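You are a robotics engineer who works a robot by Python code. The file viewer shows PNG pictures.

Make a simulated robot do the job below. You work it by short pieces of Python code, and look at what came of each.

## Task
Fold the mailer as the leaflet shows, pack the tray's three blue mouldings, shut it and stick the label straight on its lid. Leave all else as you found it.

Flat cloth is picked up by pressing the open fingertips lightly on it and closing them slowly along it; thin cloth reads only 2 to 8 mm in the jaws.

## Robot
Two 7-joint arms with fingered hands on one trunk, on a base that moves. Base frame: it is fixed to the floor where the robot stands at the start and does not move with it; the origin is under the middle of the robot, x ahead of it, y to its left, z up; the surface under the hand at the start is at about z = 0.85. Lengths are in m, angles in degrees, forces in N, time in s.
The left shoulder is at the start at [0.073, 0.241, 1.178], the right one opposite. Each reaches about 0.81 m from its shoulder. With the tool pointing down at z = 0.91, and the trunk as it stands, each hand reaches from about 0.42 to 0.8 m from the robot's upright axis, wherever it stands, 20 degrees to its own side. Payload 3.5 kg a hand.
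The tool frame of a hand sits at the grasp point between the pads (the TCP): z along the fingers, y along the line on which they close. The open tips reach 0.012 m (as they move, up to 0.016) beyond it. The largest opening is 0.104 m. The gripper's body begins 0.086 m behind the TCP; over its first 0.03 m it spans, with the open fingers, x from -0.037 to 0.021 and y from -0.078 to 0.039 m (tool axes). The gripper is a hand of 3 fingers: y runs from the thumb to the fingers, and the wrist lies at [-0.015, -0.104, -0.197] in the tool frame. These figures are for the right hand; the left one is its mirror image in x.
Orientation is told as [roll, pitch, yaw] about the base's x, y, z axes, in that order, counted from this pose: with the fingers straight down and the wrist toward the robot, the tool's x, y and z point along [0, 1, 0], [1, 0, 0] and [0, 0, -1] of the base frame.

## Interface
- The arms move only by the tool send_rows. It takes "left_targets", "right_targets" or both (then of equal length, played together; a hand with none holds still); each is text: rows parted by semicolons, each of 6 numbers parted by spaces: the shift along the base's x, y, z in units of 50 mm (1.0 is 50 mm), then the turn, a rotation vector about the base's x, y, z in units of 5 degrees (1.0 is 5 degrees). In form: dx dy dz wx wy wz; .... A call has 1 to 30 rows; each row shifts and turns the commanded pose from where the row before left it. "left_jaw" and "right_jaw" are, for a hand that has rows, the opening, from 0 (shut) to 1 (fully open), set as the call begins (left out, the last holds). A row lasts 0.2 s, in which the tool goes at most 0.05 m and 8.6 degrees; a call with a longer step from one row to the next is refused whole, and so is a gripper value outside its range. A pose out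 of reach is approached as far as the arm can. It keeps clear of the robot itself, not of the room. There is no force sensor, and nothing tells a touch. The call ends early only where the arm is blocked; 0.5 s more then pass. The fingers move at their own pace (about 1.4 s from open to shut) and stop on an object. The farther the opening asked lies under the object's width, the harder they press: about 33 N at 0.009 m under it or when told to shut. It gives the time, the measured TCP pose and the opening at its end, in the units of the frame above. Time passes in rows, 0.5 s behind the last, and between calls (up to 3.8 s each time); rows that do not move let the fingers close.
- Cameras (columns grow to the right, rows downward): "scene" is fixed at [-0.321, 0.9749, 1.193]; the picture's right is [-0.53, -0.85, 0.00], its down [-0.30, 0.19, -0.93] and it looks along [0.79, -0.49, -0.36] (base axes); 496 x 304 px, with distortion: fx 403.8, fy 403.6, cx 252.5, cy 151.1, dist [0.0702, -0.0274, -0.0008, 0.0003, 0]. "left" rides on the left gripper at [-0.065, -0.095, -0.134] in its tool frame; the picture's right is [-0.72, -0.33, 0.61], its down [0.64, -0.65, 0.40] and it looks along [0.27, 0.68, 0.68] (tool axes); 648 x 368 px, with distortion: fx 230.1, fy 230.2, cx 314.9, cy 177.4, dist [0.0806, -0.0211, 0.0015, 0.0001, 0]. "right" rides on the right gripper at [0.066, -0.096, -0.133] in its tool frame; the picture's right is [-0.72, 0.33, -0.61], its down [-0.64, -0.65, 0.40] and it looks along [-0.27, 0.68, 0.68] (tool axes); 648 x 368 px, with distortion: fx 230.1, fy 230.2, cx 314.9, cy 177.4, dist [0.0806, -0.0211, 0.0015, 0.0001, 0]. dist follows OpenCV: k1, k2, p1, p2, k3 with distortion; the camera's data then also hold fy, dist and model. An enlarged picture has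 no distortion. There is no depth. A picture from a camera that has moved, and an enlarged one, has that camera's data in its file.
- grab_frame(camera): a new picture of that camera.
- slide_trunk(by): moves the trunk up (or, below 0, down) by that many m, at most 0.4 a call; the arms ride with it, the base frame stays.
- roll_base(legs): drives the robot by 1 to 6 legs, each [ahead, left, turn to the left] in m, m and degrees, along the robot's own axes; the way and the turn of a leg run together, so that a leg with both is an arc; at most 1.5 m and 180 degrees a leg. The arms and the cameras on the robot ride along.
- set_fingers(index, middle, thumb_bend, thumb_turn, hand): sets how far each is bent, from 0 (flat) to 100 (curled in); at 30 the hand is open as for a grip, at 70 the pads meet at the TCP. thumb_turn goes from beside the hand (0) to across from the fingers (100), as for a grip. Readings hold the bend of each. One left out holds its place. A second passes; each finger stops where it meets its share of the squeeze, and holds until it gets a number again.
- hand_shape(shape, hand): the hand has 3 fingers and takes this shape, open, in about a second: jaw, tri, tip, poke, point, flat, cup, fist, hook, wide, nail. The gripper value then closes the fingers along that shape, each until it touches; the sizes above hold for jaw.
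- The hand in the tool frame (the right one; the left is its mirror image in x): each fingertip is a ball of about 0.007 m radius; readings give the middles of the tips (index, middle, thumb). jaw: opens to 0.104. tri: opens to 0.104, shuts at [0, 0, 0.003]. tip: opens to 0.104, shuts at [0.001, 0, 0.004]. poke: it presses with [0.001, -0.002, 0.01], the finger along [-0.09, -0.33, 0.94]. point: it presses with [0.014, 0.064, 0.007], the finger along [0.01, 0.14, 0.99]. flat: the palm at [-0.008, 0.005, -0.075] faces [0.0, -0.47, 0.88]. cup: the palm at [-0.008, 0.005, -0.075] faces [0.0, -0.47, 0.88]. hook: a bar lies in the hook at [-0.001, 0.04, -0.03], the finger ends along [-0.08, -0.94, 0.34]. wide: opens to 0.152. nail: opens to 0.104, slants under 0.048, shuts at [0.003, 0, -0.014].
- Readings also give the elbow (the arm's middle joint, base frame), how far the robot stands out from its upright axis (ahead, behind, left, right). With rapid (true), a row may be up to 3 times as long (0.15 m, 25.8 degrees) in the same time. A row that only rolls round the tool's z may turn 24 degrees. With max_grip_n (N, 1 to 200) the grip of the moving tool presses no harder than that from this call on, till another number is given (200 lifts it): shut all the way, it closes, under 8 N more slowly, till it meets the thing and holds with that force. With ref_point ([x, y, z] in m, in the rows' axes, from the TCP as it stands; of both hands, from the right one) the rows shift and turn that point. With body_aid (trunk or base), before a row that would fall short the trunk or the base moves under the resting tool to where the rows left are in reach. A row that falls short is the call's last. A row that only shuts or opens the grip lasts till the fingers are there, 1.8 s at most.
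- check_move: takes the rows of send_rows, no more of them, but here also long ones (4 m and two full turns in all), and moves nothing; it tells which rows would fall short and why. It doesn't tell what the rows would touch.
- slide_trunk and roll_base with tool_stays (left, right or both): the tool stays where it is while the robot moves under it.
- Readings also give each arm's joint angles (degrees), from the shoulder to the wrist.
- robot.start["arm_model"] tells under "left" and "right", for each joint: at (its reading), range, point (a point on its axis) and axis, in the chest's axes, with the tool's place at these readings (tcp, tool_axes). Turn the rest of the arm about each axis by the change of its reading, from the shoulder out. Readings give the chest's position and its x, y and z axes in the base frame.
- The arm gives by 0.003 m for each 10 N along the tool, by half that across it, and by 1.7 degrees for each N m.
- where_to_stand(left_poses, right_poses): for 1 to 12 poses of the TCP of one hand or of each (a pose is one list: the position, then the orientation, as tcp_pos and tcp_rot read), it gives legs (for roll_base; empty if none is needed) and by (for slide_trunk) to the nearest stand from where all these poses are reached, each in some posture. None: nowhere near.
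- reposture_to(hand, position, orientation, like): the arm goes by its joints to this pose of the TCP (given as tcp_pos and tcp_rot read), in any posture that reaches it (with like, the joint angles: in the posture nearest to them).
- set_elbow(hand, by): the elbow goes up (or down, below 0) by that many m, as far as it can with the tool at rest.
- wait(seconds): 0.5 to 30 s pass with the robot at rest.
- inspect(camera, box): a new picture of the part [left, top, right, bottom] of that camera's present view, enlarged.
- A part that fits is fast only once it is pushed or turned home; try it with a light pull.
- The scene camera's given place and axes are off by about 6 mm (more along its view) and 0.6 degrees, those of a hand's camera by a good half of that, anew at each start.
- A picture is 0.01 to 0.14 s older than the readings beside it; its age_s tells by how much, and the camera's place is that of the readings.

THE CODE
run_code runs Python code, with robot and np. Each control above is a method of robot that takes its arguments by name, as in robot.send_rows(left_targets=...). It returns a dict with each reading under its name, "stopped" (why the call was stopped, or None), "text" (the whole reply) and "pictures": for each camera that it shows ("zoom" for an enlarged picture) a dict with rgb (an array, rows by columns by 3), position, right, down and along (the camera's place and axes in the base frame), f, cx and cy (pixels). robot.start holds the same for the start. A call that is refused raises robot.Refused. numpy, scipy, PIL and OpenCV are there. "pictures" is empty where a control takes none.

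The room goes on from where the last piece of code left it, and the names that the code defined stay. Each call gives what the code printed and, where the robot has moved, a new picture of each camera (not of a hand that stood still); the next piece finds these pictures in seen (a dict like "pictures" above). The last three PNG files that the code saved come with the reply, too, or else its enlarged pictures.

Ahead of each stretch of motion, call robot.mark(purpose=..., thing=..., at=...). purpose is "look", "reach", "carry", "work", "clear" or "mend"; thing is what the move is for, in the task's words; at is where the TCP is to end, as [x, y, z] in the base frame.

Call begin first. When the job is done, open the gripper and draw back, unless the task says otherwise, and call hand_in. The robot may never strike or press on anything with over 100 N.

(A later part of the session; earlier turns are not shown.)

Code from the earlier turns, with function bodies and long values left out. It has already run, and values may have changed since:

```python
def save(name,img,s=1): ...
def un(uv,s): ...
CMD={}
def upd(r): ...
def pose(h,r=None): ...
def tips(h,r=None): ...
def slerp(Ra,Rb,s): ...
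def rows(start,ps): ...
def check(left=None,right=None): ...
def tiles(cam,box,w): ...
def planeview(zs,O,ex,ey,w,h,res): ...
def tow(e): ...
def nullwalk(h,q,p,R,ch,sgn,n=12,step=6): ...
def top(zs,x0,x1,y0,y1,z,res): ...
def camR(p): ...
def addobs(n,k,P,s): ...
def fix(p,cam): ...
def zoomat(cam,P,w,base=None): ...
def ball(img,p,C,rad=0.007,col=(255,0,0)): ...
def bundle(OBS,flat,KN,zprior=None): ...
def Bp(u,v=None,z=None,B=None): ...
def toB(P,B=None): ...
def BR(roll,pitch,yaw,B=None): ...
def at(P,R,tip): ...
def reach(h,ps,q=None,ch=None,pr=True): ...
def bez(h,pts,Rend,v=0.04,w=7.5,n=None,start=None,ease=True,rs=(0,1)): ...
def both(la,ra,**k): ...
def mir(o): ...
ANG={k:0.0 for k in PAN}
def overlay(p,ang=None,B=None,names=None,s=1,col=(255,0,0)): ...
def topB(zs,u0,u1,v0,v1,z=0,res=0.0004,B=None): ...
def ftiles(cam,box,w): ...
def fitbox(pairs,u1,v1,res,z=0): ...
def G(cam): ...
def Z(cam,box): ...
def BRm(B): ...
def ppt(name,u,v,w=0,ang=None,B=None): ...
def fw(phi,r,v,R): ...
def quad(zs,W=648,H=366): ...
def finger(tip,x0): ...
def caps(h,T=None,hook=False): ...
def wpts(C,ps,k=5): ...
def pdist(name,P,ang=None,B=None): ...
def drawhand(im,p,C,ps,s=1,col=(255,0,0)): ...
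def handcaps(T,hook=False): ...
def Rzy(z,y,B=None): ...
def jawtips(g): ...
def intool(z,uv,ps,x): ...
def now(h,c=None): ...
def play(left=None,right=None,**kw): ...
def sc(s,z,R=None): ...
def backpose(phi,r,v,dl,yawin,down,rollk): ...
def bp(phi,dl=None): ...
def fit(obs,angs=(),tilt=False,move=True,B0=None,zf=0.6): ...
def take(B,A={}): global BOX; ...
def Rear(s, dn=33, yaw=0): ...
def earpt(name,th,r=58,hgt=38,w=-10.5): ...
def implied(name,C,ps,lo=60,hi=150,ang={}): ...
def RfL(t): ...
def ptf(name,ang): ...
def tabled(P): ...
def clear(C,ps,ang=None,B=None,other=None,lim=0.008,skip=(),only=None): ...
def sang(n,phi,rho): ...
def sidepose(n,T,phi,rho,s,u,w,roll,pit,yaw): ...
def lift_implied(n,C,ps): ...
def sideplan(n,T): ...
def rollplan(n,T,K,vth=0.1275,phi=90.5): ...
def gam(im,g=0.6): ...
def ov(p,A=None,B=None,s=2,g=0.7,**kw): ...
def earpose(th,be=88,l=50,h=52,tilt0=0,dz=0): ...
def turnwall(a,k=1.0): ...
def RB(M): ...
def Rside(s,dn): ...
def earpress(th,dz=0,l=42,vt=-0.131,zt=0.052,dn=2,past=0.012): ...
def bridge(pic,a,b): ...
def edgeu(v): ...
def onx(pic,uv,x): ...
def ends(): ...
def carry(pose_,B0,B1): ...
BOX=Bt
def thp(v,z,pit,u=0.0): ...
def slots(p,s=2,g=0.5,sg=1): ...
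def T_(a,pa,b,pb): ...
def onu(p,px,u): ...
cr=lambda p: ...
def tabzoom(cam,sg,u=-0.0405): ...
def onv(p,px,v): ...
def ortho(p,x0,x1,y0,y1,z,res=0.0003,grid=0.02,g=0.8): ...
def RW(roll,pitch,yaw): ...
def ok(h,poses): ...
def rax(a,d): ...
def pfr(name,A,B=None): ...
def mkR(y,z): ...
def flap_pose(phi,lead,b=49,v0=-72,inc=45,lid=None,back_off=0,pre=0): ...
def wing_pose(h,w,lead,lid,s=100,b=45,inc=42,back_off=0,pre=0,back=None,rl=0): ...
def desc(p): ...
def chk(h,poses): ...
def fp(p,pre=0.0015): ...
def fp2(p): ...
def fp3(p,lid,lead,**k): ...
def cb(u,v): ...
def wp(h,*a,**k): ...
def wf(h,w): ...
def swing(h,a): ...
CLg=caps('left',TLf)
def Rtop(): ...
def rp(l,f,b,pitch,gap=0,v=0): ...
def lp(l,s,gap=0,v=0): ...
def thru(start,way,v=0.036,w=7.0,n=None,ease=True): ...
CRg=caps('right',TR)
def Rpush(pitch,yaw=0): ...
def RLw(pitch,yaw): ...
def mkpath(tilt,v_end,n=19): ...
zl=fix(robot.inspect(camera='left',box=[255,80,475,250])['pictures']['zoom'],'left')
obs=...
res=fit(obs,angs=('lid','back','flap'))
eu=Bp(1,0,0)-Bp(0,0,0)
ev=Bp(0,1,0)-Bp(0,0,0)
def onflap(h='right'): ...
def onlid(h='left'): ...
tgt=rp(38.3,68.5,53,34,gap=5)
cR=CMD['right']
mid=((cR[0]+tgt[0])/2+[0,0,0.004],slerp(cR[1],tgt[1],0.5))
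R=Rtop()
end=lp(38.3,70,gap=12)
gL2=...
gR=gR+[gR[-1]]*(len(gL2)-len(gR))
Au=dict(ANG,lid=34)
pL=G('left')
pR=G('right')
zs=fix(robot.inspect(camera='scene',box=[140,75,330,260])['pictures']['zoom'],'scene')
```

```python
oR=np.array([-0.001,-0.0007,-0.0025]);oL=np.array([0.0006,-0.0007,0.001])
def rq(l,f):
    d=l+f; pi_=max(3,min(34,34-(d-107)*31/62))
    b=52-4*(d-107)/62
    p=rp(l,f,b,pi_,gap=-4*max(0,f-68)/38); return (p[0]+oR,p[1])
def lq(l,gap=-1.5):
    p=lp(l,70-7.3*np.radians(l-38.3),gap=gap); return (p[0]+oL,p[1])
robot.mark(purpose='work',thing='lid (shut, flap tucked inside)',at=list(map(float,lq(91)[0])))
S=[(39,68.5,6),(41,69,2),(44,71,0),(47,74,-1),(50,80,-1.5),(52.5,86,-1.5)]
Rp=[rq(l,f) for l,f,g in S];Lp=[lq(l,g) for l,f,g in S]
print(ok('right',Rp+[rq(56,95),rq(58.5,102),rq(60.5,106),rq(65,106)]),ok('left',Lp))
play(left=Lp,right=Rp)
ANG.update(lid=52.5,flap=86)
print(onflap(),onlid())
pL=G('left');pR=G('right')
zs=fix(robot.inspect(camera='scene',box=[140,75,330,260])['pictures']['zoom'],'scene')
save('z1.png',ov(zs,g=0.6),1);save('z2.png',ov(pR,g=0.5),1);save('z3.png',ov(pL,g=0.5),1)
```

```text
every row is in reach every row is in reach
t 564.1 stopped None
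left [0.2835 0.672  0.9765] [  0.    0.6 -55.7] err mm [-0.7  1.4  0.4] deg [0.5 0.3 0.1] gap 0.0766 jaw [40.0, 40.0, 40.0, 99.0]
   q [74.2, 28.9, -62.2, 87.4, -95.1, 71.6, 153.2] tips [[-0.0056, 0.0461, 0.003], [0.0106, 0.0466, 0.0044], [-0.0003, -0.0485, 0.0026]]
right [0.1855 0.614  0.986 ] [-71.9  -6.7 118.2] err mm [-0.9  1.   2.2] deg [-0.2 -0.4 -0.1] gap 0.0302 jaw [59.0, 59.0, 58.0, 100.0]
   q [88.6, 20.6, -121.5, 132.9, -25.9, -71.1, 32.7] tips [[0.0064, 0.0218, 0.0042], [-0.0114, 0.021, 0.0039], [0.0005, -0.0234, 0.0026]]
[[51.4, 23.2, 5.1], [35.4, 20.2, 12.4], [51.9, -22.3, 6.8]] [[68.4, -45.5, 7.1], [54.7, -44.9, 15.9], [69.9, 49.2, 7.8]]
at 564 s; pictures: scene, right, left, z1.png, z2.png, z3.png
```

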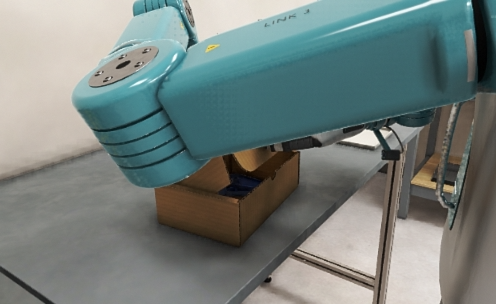

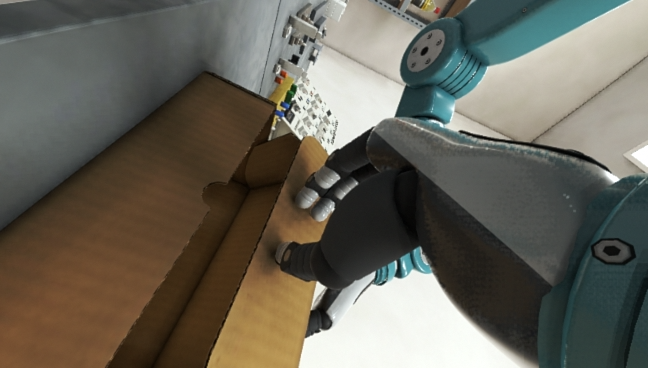

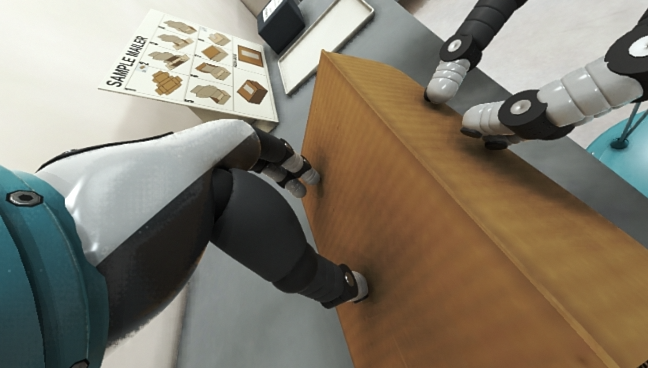

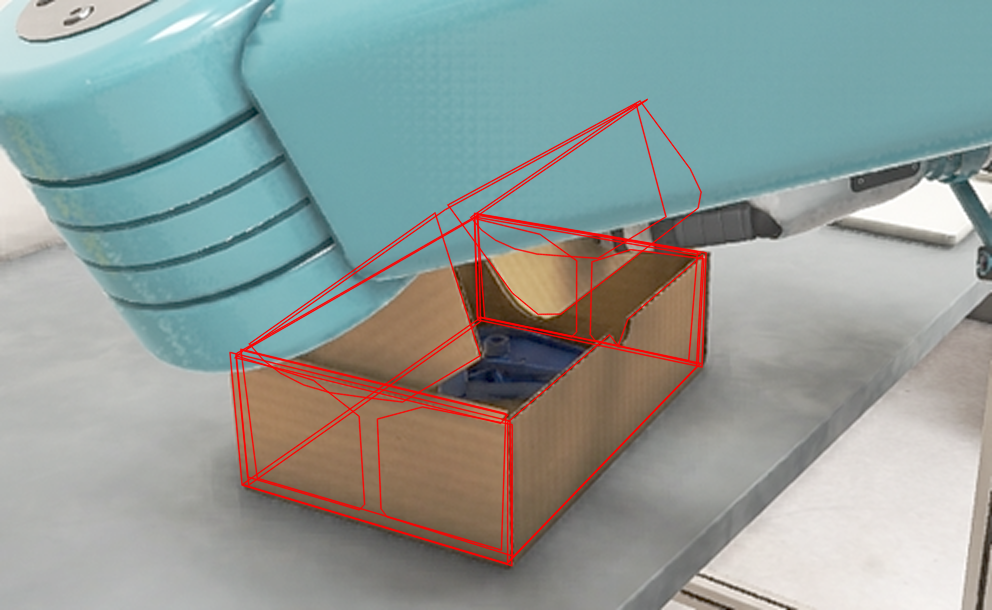

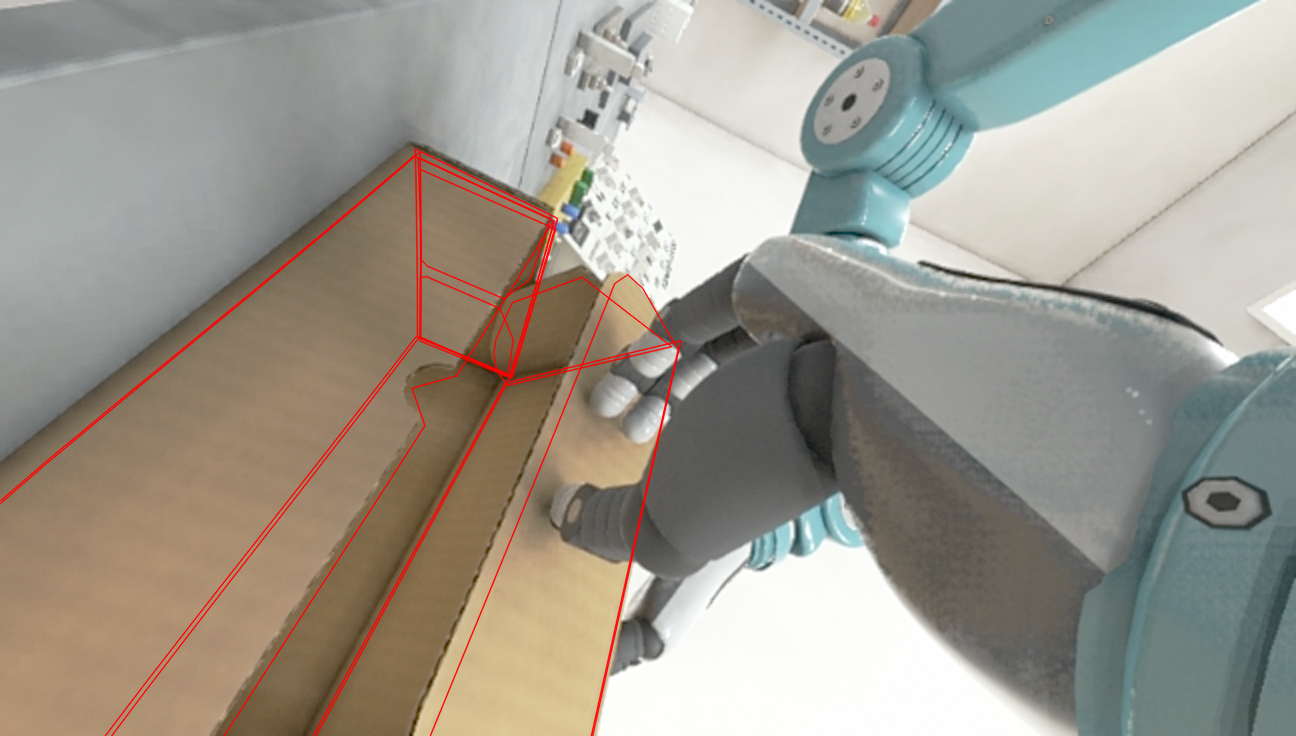

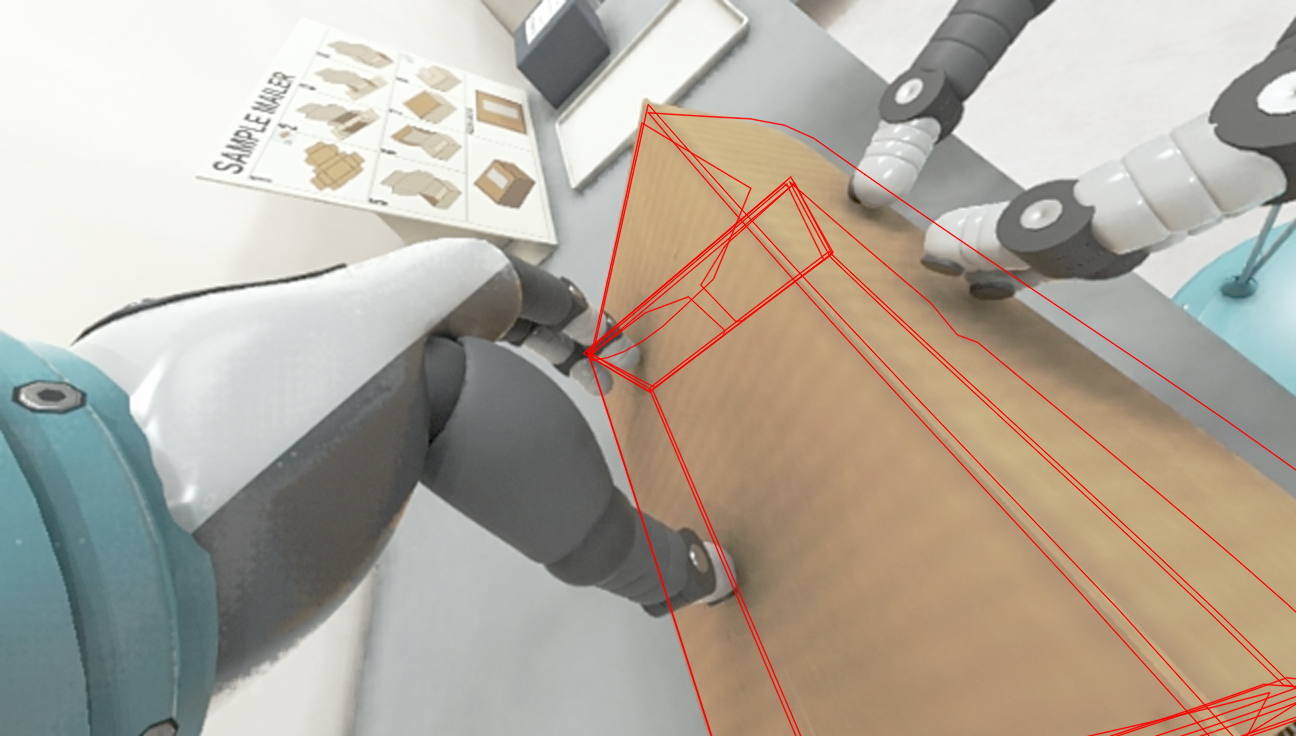

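```python
S=[(54.5,91,-1.5),(56.5,96,-1.5),(58.2,100,-1.5),(59.5,102.5,-1.5)]
play(left=[lq(l,g) for l,f,g in S],right=[rq(l,f) for l,f,g in S])
ANG.update(lid=59.5,flap=106)
print(onflap(),onlid())
pL=G('left');pR=G('right')
zs=fix(robot.inspect(camera='scene',box=[195,130,315,230])['pictures']['zoom'],'scene')
zl=fix(robot.inspect(camera='left',box=[330,60,470,170])['pictures']['zoom'],'left')
save('z1.png',ov(zs,g=0.6),1);save('z2.png',ov(pR,g=0.5),1);save('z3.png',gam(pL['rgb'],0.55),2)
```

```text
t 565.4 stopped None
left [0.2803 0.6692 0.9695] [ -0.2   0.3 -55.7] err mm [0.1 0.9 0.3] deg [0.1 0.3 0.1] gap 0.0773 jaw [43.0, 43.0, 39.0, 100.0]
   q [73.2, 29.3, -62.6, 88.7, -95.8, 70.7, 153.8] tips [[-0.0058, 0.0421, 0.0056], [0.0105, 0.0424, 0.0035], [0.0015, -0.0391, 0.0039]]
right [0.1923 0.6178 0.9594] [-83.5  -7.  119.4] err mm [-0.5  1.   2.8] deg [-0.3 -0.2 -0.4] gap 0.0296 jaw [59.0, 59.0, 59.0, 100.0]
   q [79.9, 18.9, -126.5, 123.2, -45.5, -73.6, 33.0] tips [[0.0064, 0.0218, 0.0042], [-0.0114, 0.021, 0.0039], [0.0005, -0.0234, 0.0026]]
[[48.5, 23.0, 6.6], [31.2, 20.0, 9.4], [48.5, -22.5, 8.6]] [[66.2, -42.3, 5.0], [53.2, -41.6, 15.0], [65.5, 39.2, 7.9]]
at 565 s; pictures: scene, right, left, z1.png, z2.png, z3.png
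```

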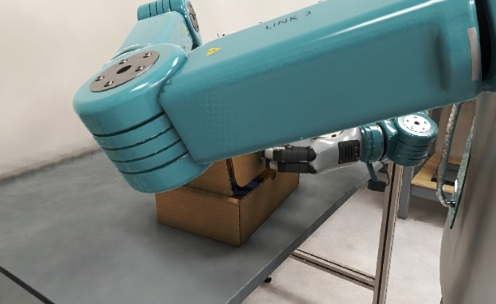

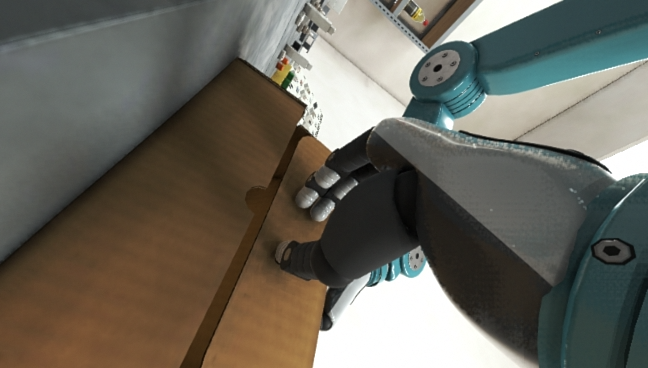

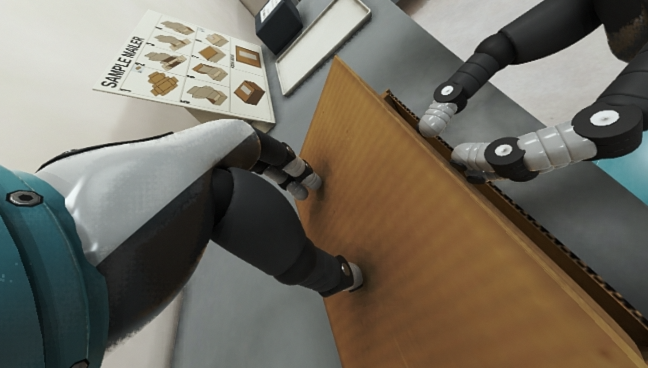

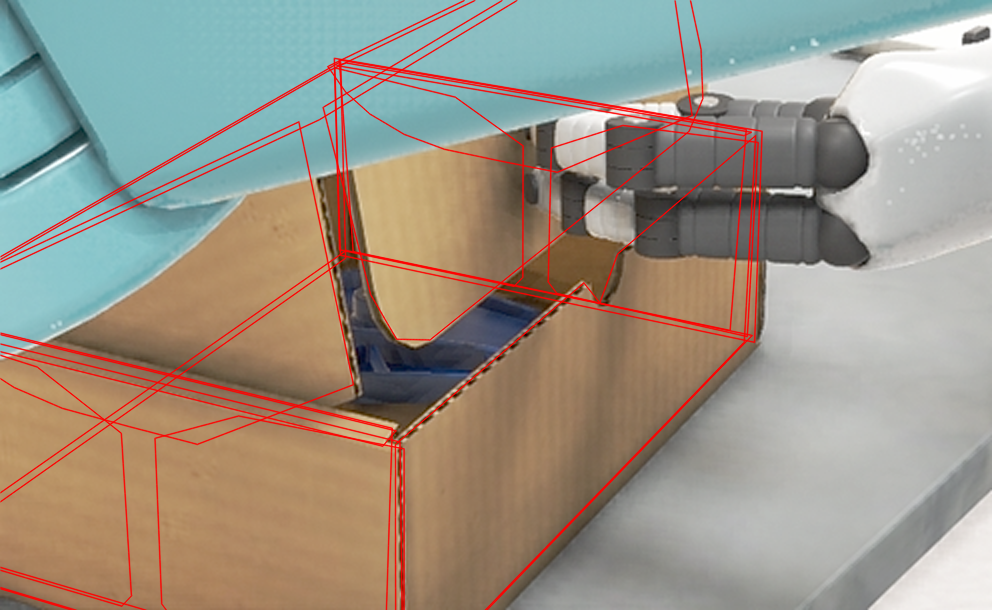

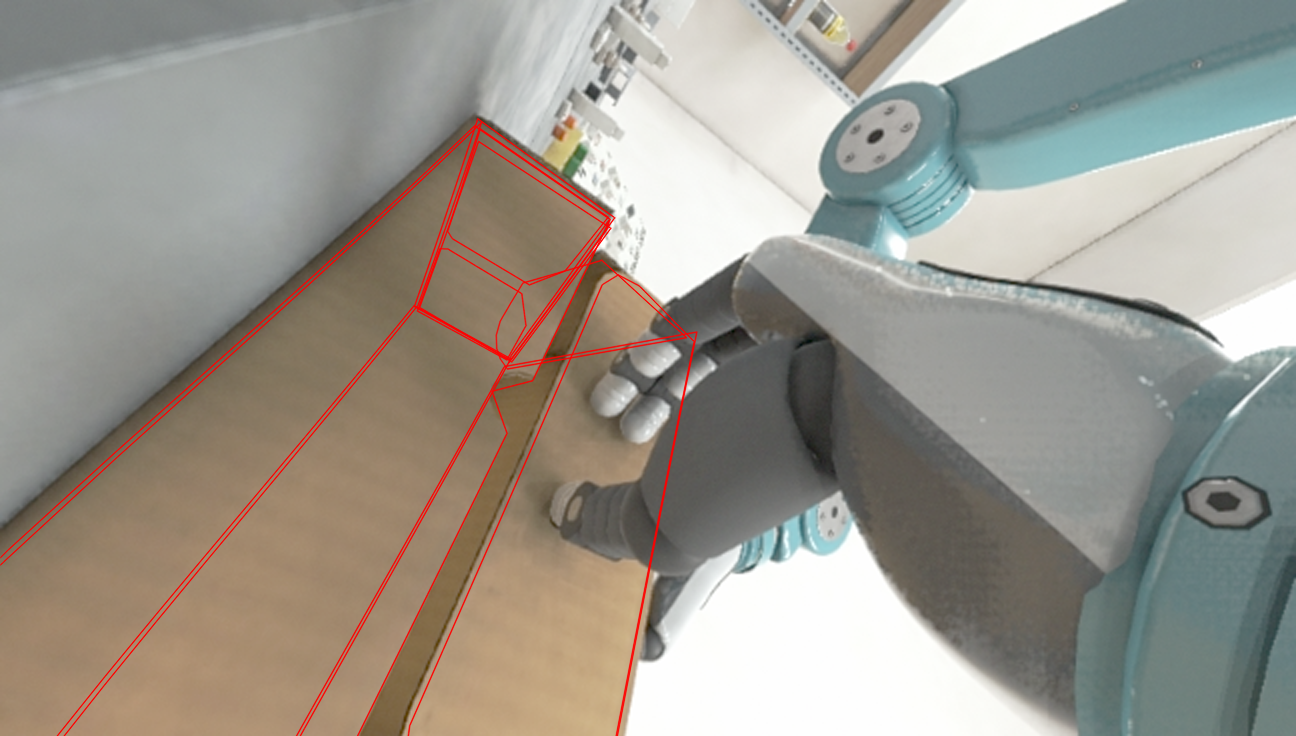

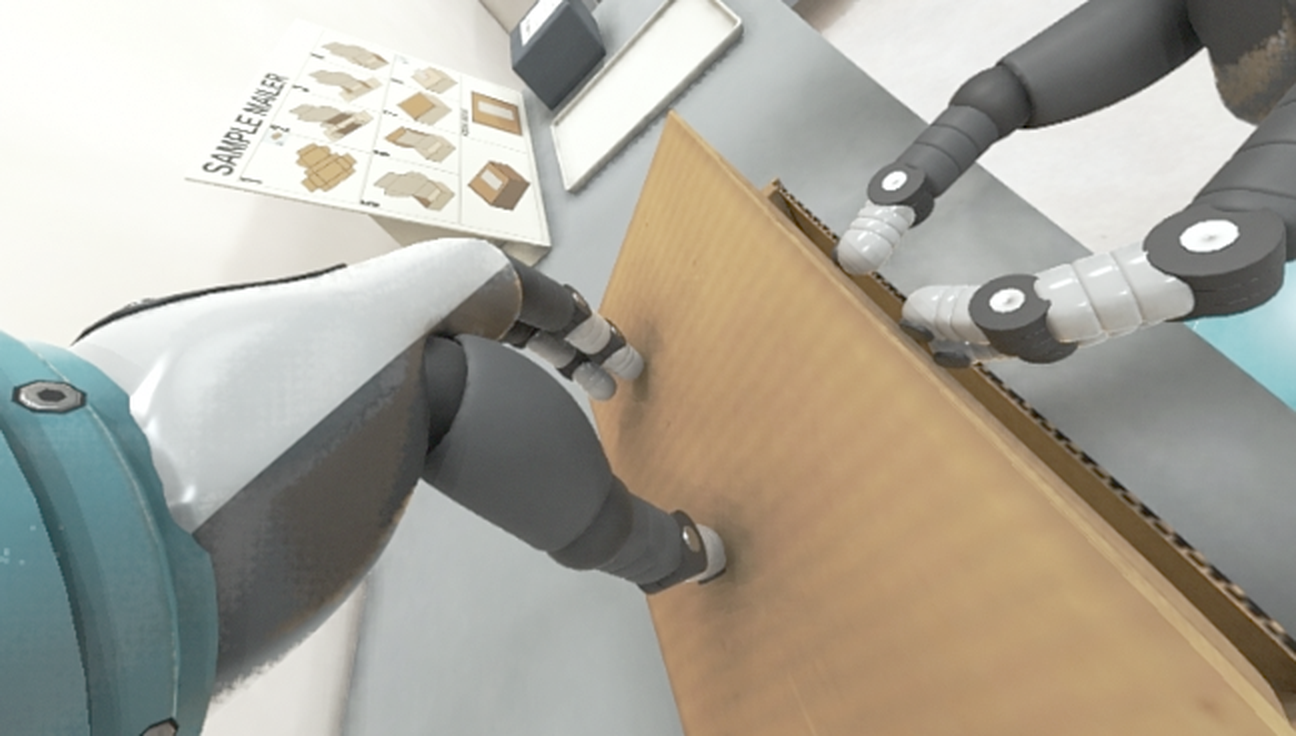

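```python
S=[(61.5,103,-1.5),(63.5,103,-1.5),(65.5,102,-1.5),(67,101,-1.5)]
for l,f,g in S[-2:]: print(clear(CRg,(rq(l,f)[0]-oR,rq(l,f)[1]),dict(ANG,lid=l,flap=f+4),BOX,lim=0.012))
play(left=[lq(l,g) for l,f,g in S],right=[rq(l,f) for l,f,g in S])
ANG.update(lid=67,flap=104)
print(onflap(),onlid())
pL=G('left');pR=G('right')
zs=fix(robot.inspect(camera='scene',box=[195,130,315,230])['pictures']['zoom'],'scene')
save('z1.png',gam(zs['rgb'],0.6),2);save('z2.png',ov(pR,g=0.5),1);save('z3.png',gam(pL['rgb'],0.55),2)
```

```text
{'index2-front': 9.9, 'index3-front': 9.8, 'thumb3-front': 9.3, 'index2-flap': 7.7, 'index3-flap': -0.5, 'middle2-flap': 8.9, 'middle3-flap': 0.1, 'thumb3-flap': -0.4}
{'index2-front': 6.9, 'index3-front': 6.1, 'thumb3-front': 5.6, 'index2-flap': 7.8, 'index3-flap': -0.4, 'middle2-flap': 8.9, 'middle3-flap': 0.1, 'thumb3-flap': -0.3}
t 566.8 stopped None
left [0.2769 0.6666 0.9631] [ -0.2   0.3 -55.7] err mm [0.  0.3 1.7] deg [0.1 0.3 0.1] gap 0.0789 jaw [41.0, 40.0, 39.0, 99.0]
   q [72.4, 29.7, -62.8, 89.8, -96.4, 70.0, 154.3] tips [[-0.0053, 0.0441, 0.0036], [0.0114, 0.0458, 0.0042], [0.0003, -0.0467, 0.003]]
right [0.1883 0.6151 0.941 ] [-87.   -7.1 120. ] err mm [-0.8  0.5  3.4] deg [-0.  -0.6 -0.2] gap 0.0287 jaw [59.0, 59.0, 59.0, 100.0]
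   q [73.6, 20.0, -125.6, 118.9, -53.7, -72.1, 31.9] tips [[0.0061, 0.0209, 0.0043], [-0.0114, 0.021, 0.0039], [0.0005, -0.0221, 0.0032]]
[[47.4, 21.8, 7.0], [30.2, 19.8, 9.2], [47.3, -21.5, 8.3]] [[66.4, -44.8, 8.1], [50.7, -45.4, 14.1], [67.0, 46.2, 9.0]]
at 567 s; pictures: scene, right, left, z1.png, z2.png, z3.png
```

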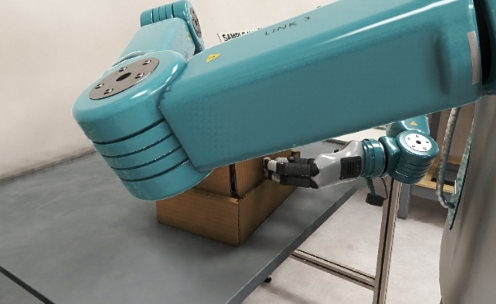

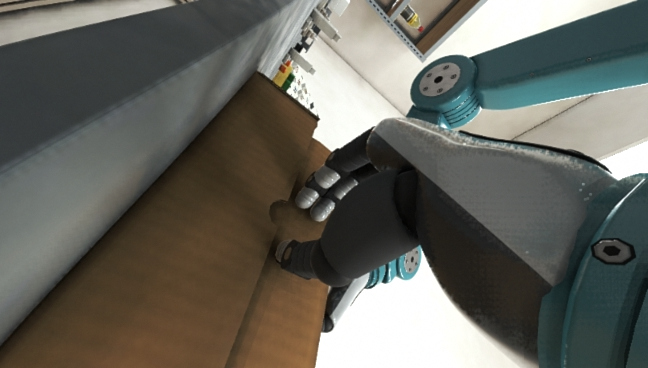

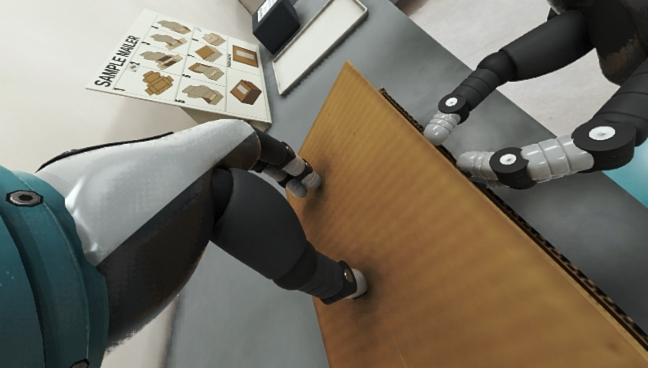

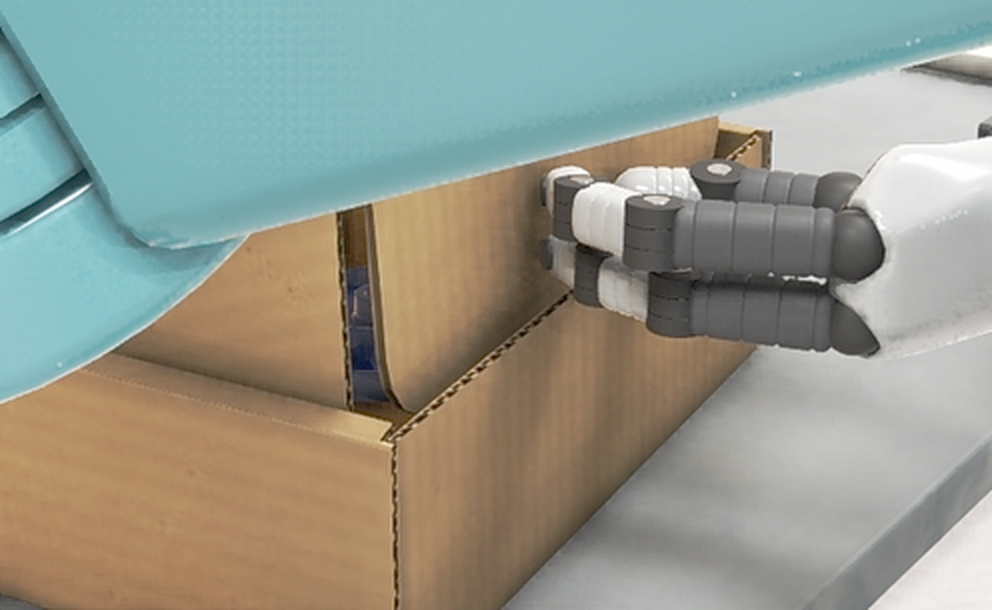

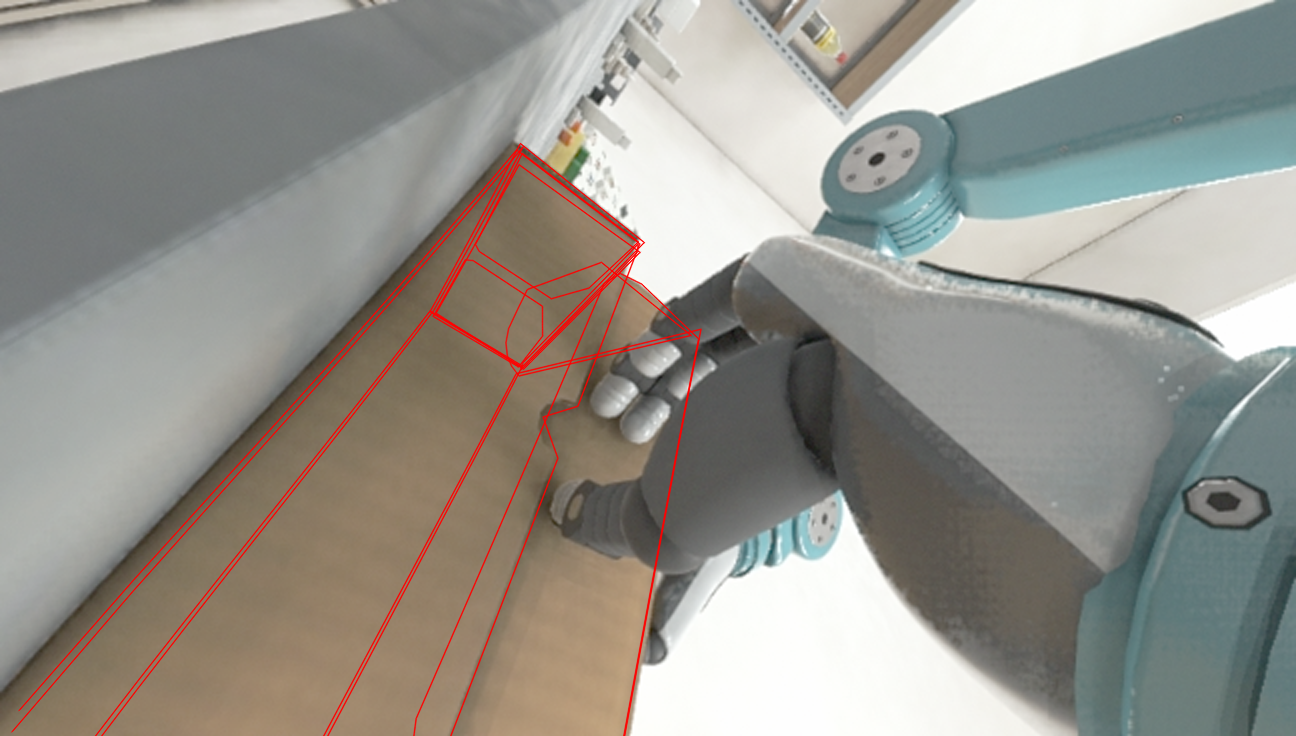

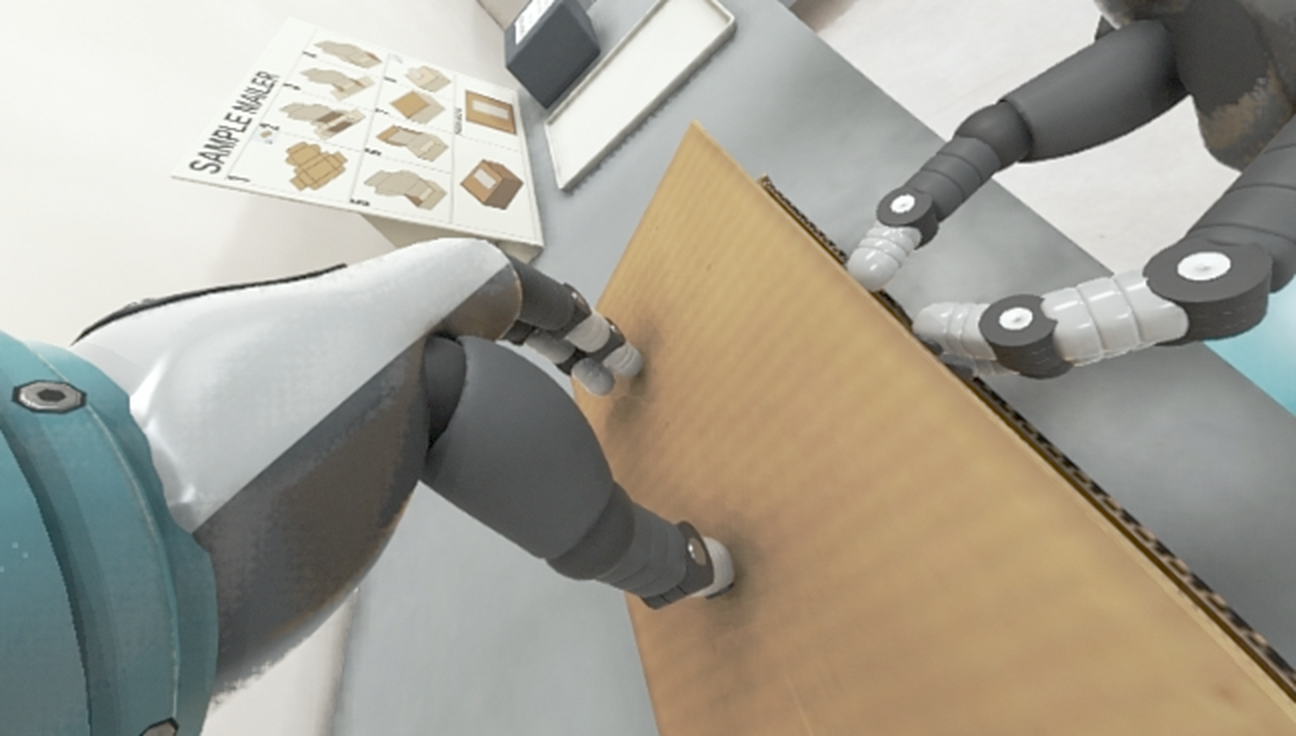

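```python
cR=CMD['right']
Rp=[(cR[0]-0.003*eu,cR[1]),(cR[0]-0.009*eu+[0,0,0.001],cR[1]),(cR[0]-0.018*eu+[0,0,0.005],cR[1]),(cR[0]-0.025*eu-0.008*ev+[0,0,0.012],cR[1]),(cR[0]-0.028*eu-0.022*ev+[0,0,0.02],cR[1]),(cR[0]-0.028*eu-0.035*ev+[0,0,0.026],cR[1])]
Lp=[lq(68,-2.5),lq(70,-3),lq(73,-3),lq(76,-3),lq(79,-3),lq(82,-3)]
print(ok('right',Rp))
play(left=Lp,right=Rp)
ANG.update(lid=82,flap=95)
print(onlid())
pL=G('left');pR=G('right')
zs=fix(robot.inspect(camera='scene',box=[145,130,315,255])['pictures']['zoom'],'scene')
save('z1.png',gam(zs['rgb'],0.6),2);save('z2.png',ov(pR,g=0.5),1);save('z3.png',ov(pL,g=0.55),1)
```

```text
every row is in reach
t 568.4 stopped None
left [0.2716 0.6635 0.9441] [ -0.1   0.2 -55.8] err mm [-1.1 -0.3  0.6] deg [0.1 0.2 0. ] gap 0.0798 jaw [40.0, 40.0, 38.0, 99.0]
   q [70.2, 29.9, -63.6, 90.2, -97.7, 68.1, 153.9] tips [[-0.0068, 0.0476, 0.0033], [0.0116, 0.0471, 0.0046], [-0.0002, -0.0473, 0.0031]]
right [0.1865 0.5715 0.9654] [-86.9  -7.1 120.1] err mm [3.7 1.3 1.8] deg [-0.1 -0.5 -0.1] gap 0.0288 jaw [59.0, 59.0, 59.0, 100.0]
   q [73.7, 29.4, -125.6, 129.4, -56.7, -71.0, 27.7] tips [[0.0061, 0.0209, 0.0043], [-0.0114, 0.021, 0.0039], [0.0, -0.0235, 0.0027]]
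[[66.4, -48.3, 5.5], [48.1, -46.7, 6.7], [65.9, 46.8, 6.1]]
at 568 s; pictures: scene, right, left, z1.png, z2.png, z3.png
```

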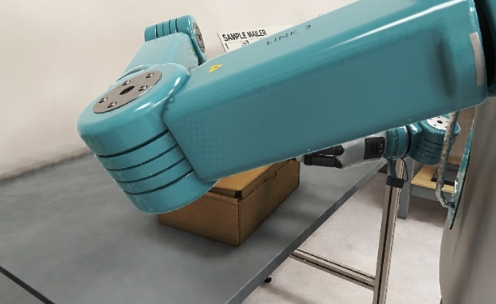

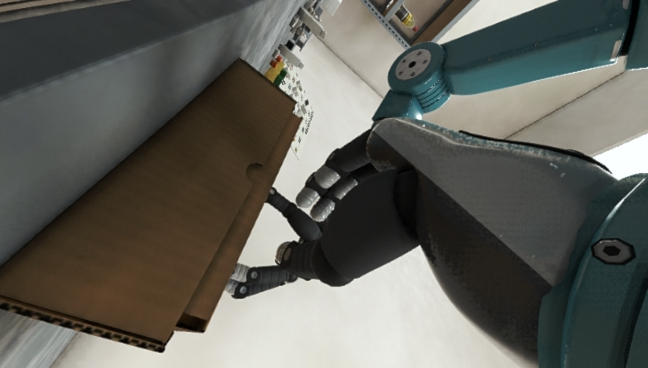

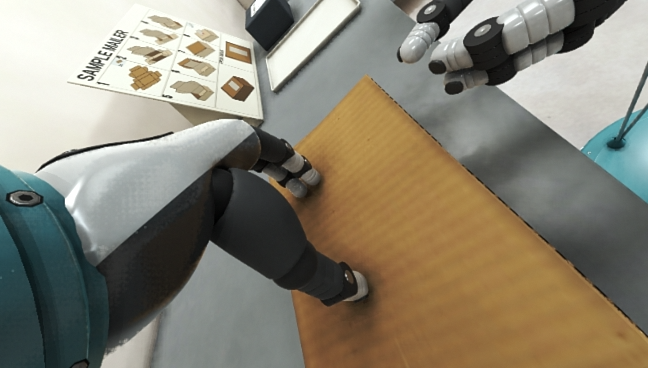

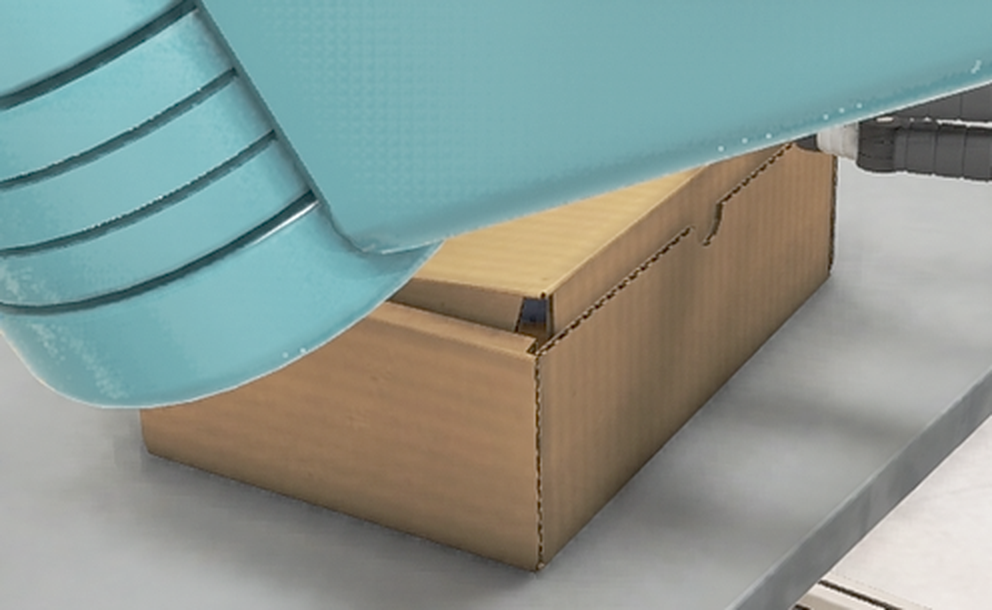

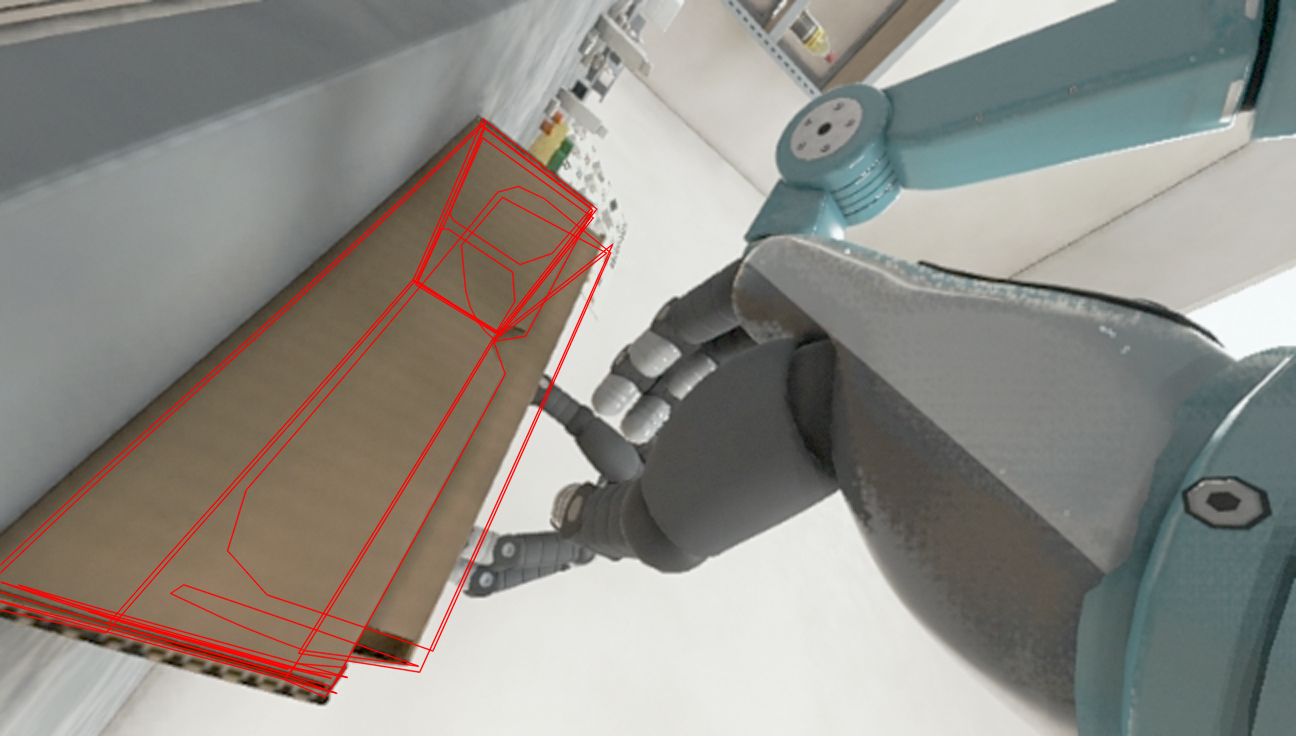

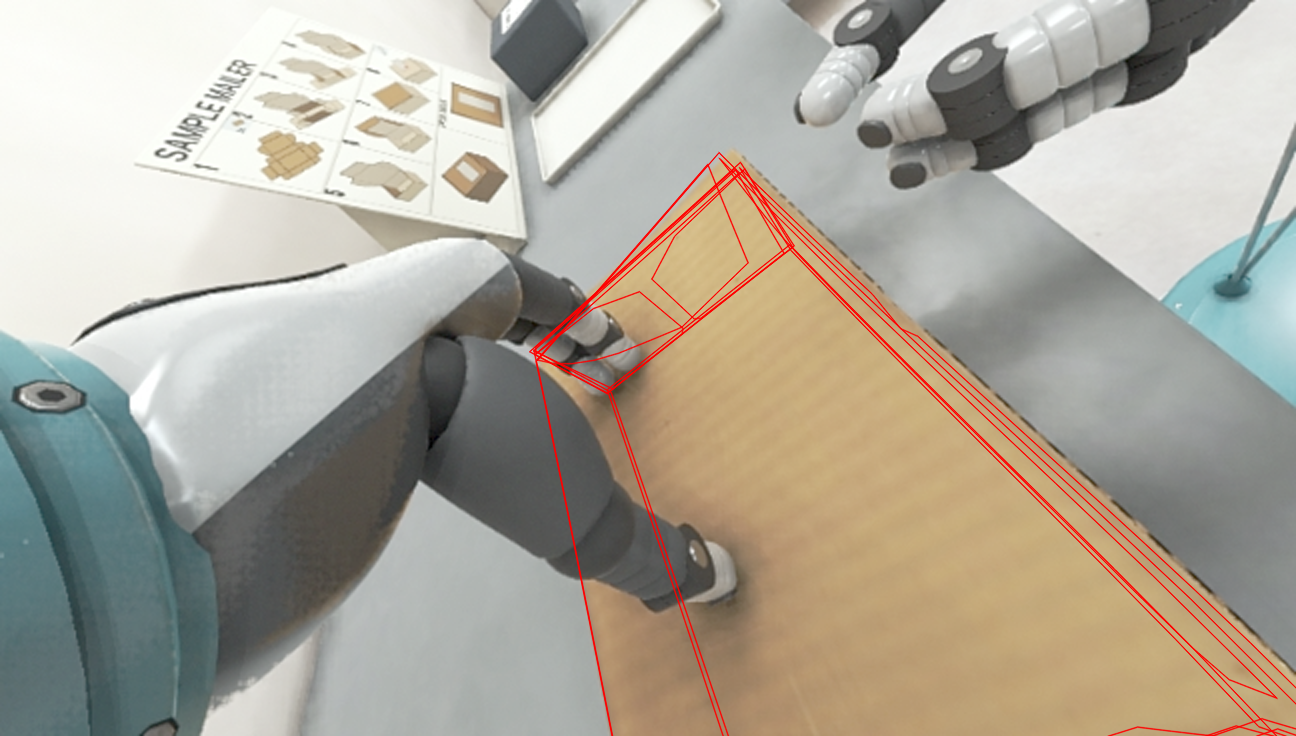

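```python
Lp=[lq(85,-3),lq(88,-3),lq(90.5,-3),lq(92,-3)]
play(left=Lp)
ANG.update(lid=90,flap=90)
print(onlid())
pL=G('left');pR=G('right')
zs=fix(robot.inspect(camera='scene',box=[145,130,315,255])['pictures']['zoom'],'scene')
save('z1.png',gam(zs['rgb'],0.6),2);save('z2.png',gam(pR['rgb'],0.5),2);save('z3.png',gam(pL['rgb'],0.6),2)
```

```text
t 569.7 stopped None
left [0.2718 0.6618 0.9348] [  0.1  -0.4 -56. ] err mm [-0.7 -1.9  2.4] deg [-0.3 -0.3 -0.2] gap 0.079 jaw [40.0, 41.0, 38.0, 98.0]
   q [69.0, 30.1, -63.7, 90.2, -98.1, 66.6, 152.9] tips [[-0.005, 0.0462, 0.0038], [0.0113, 0.0456, 0.0024], [-0.0002, -0.0473, 0.0031]]
[[63.9, -48.4, 5.3], [47.7, -46.8, 6.7], [64.7, 45.2, 5.4]]
at 570 s; pictures: scene, left, z1.png, z2.png, z3.png
```

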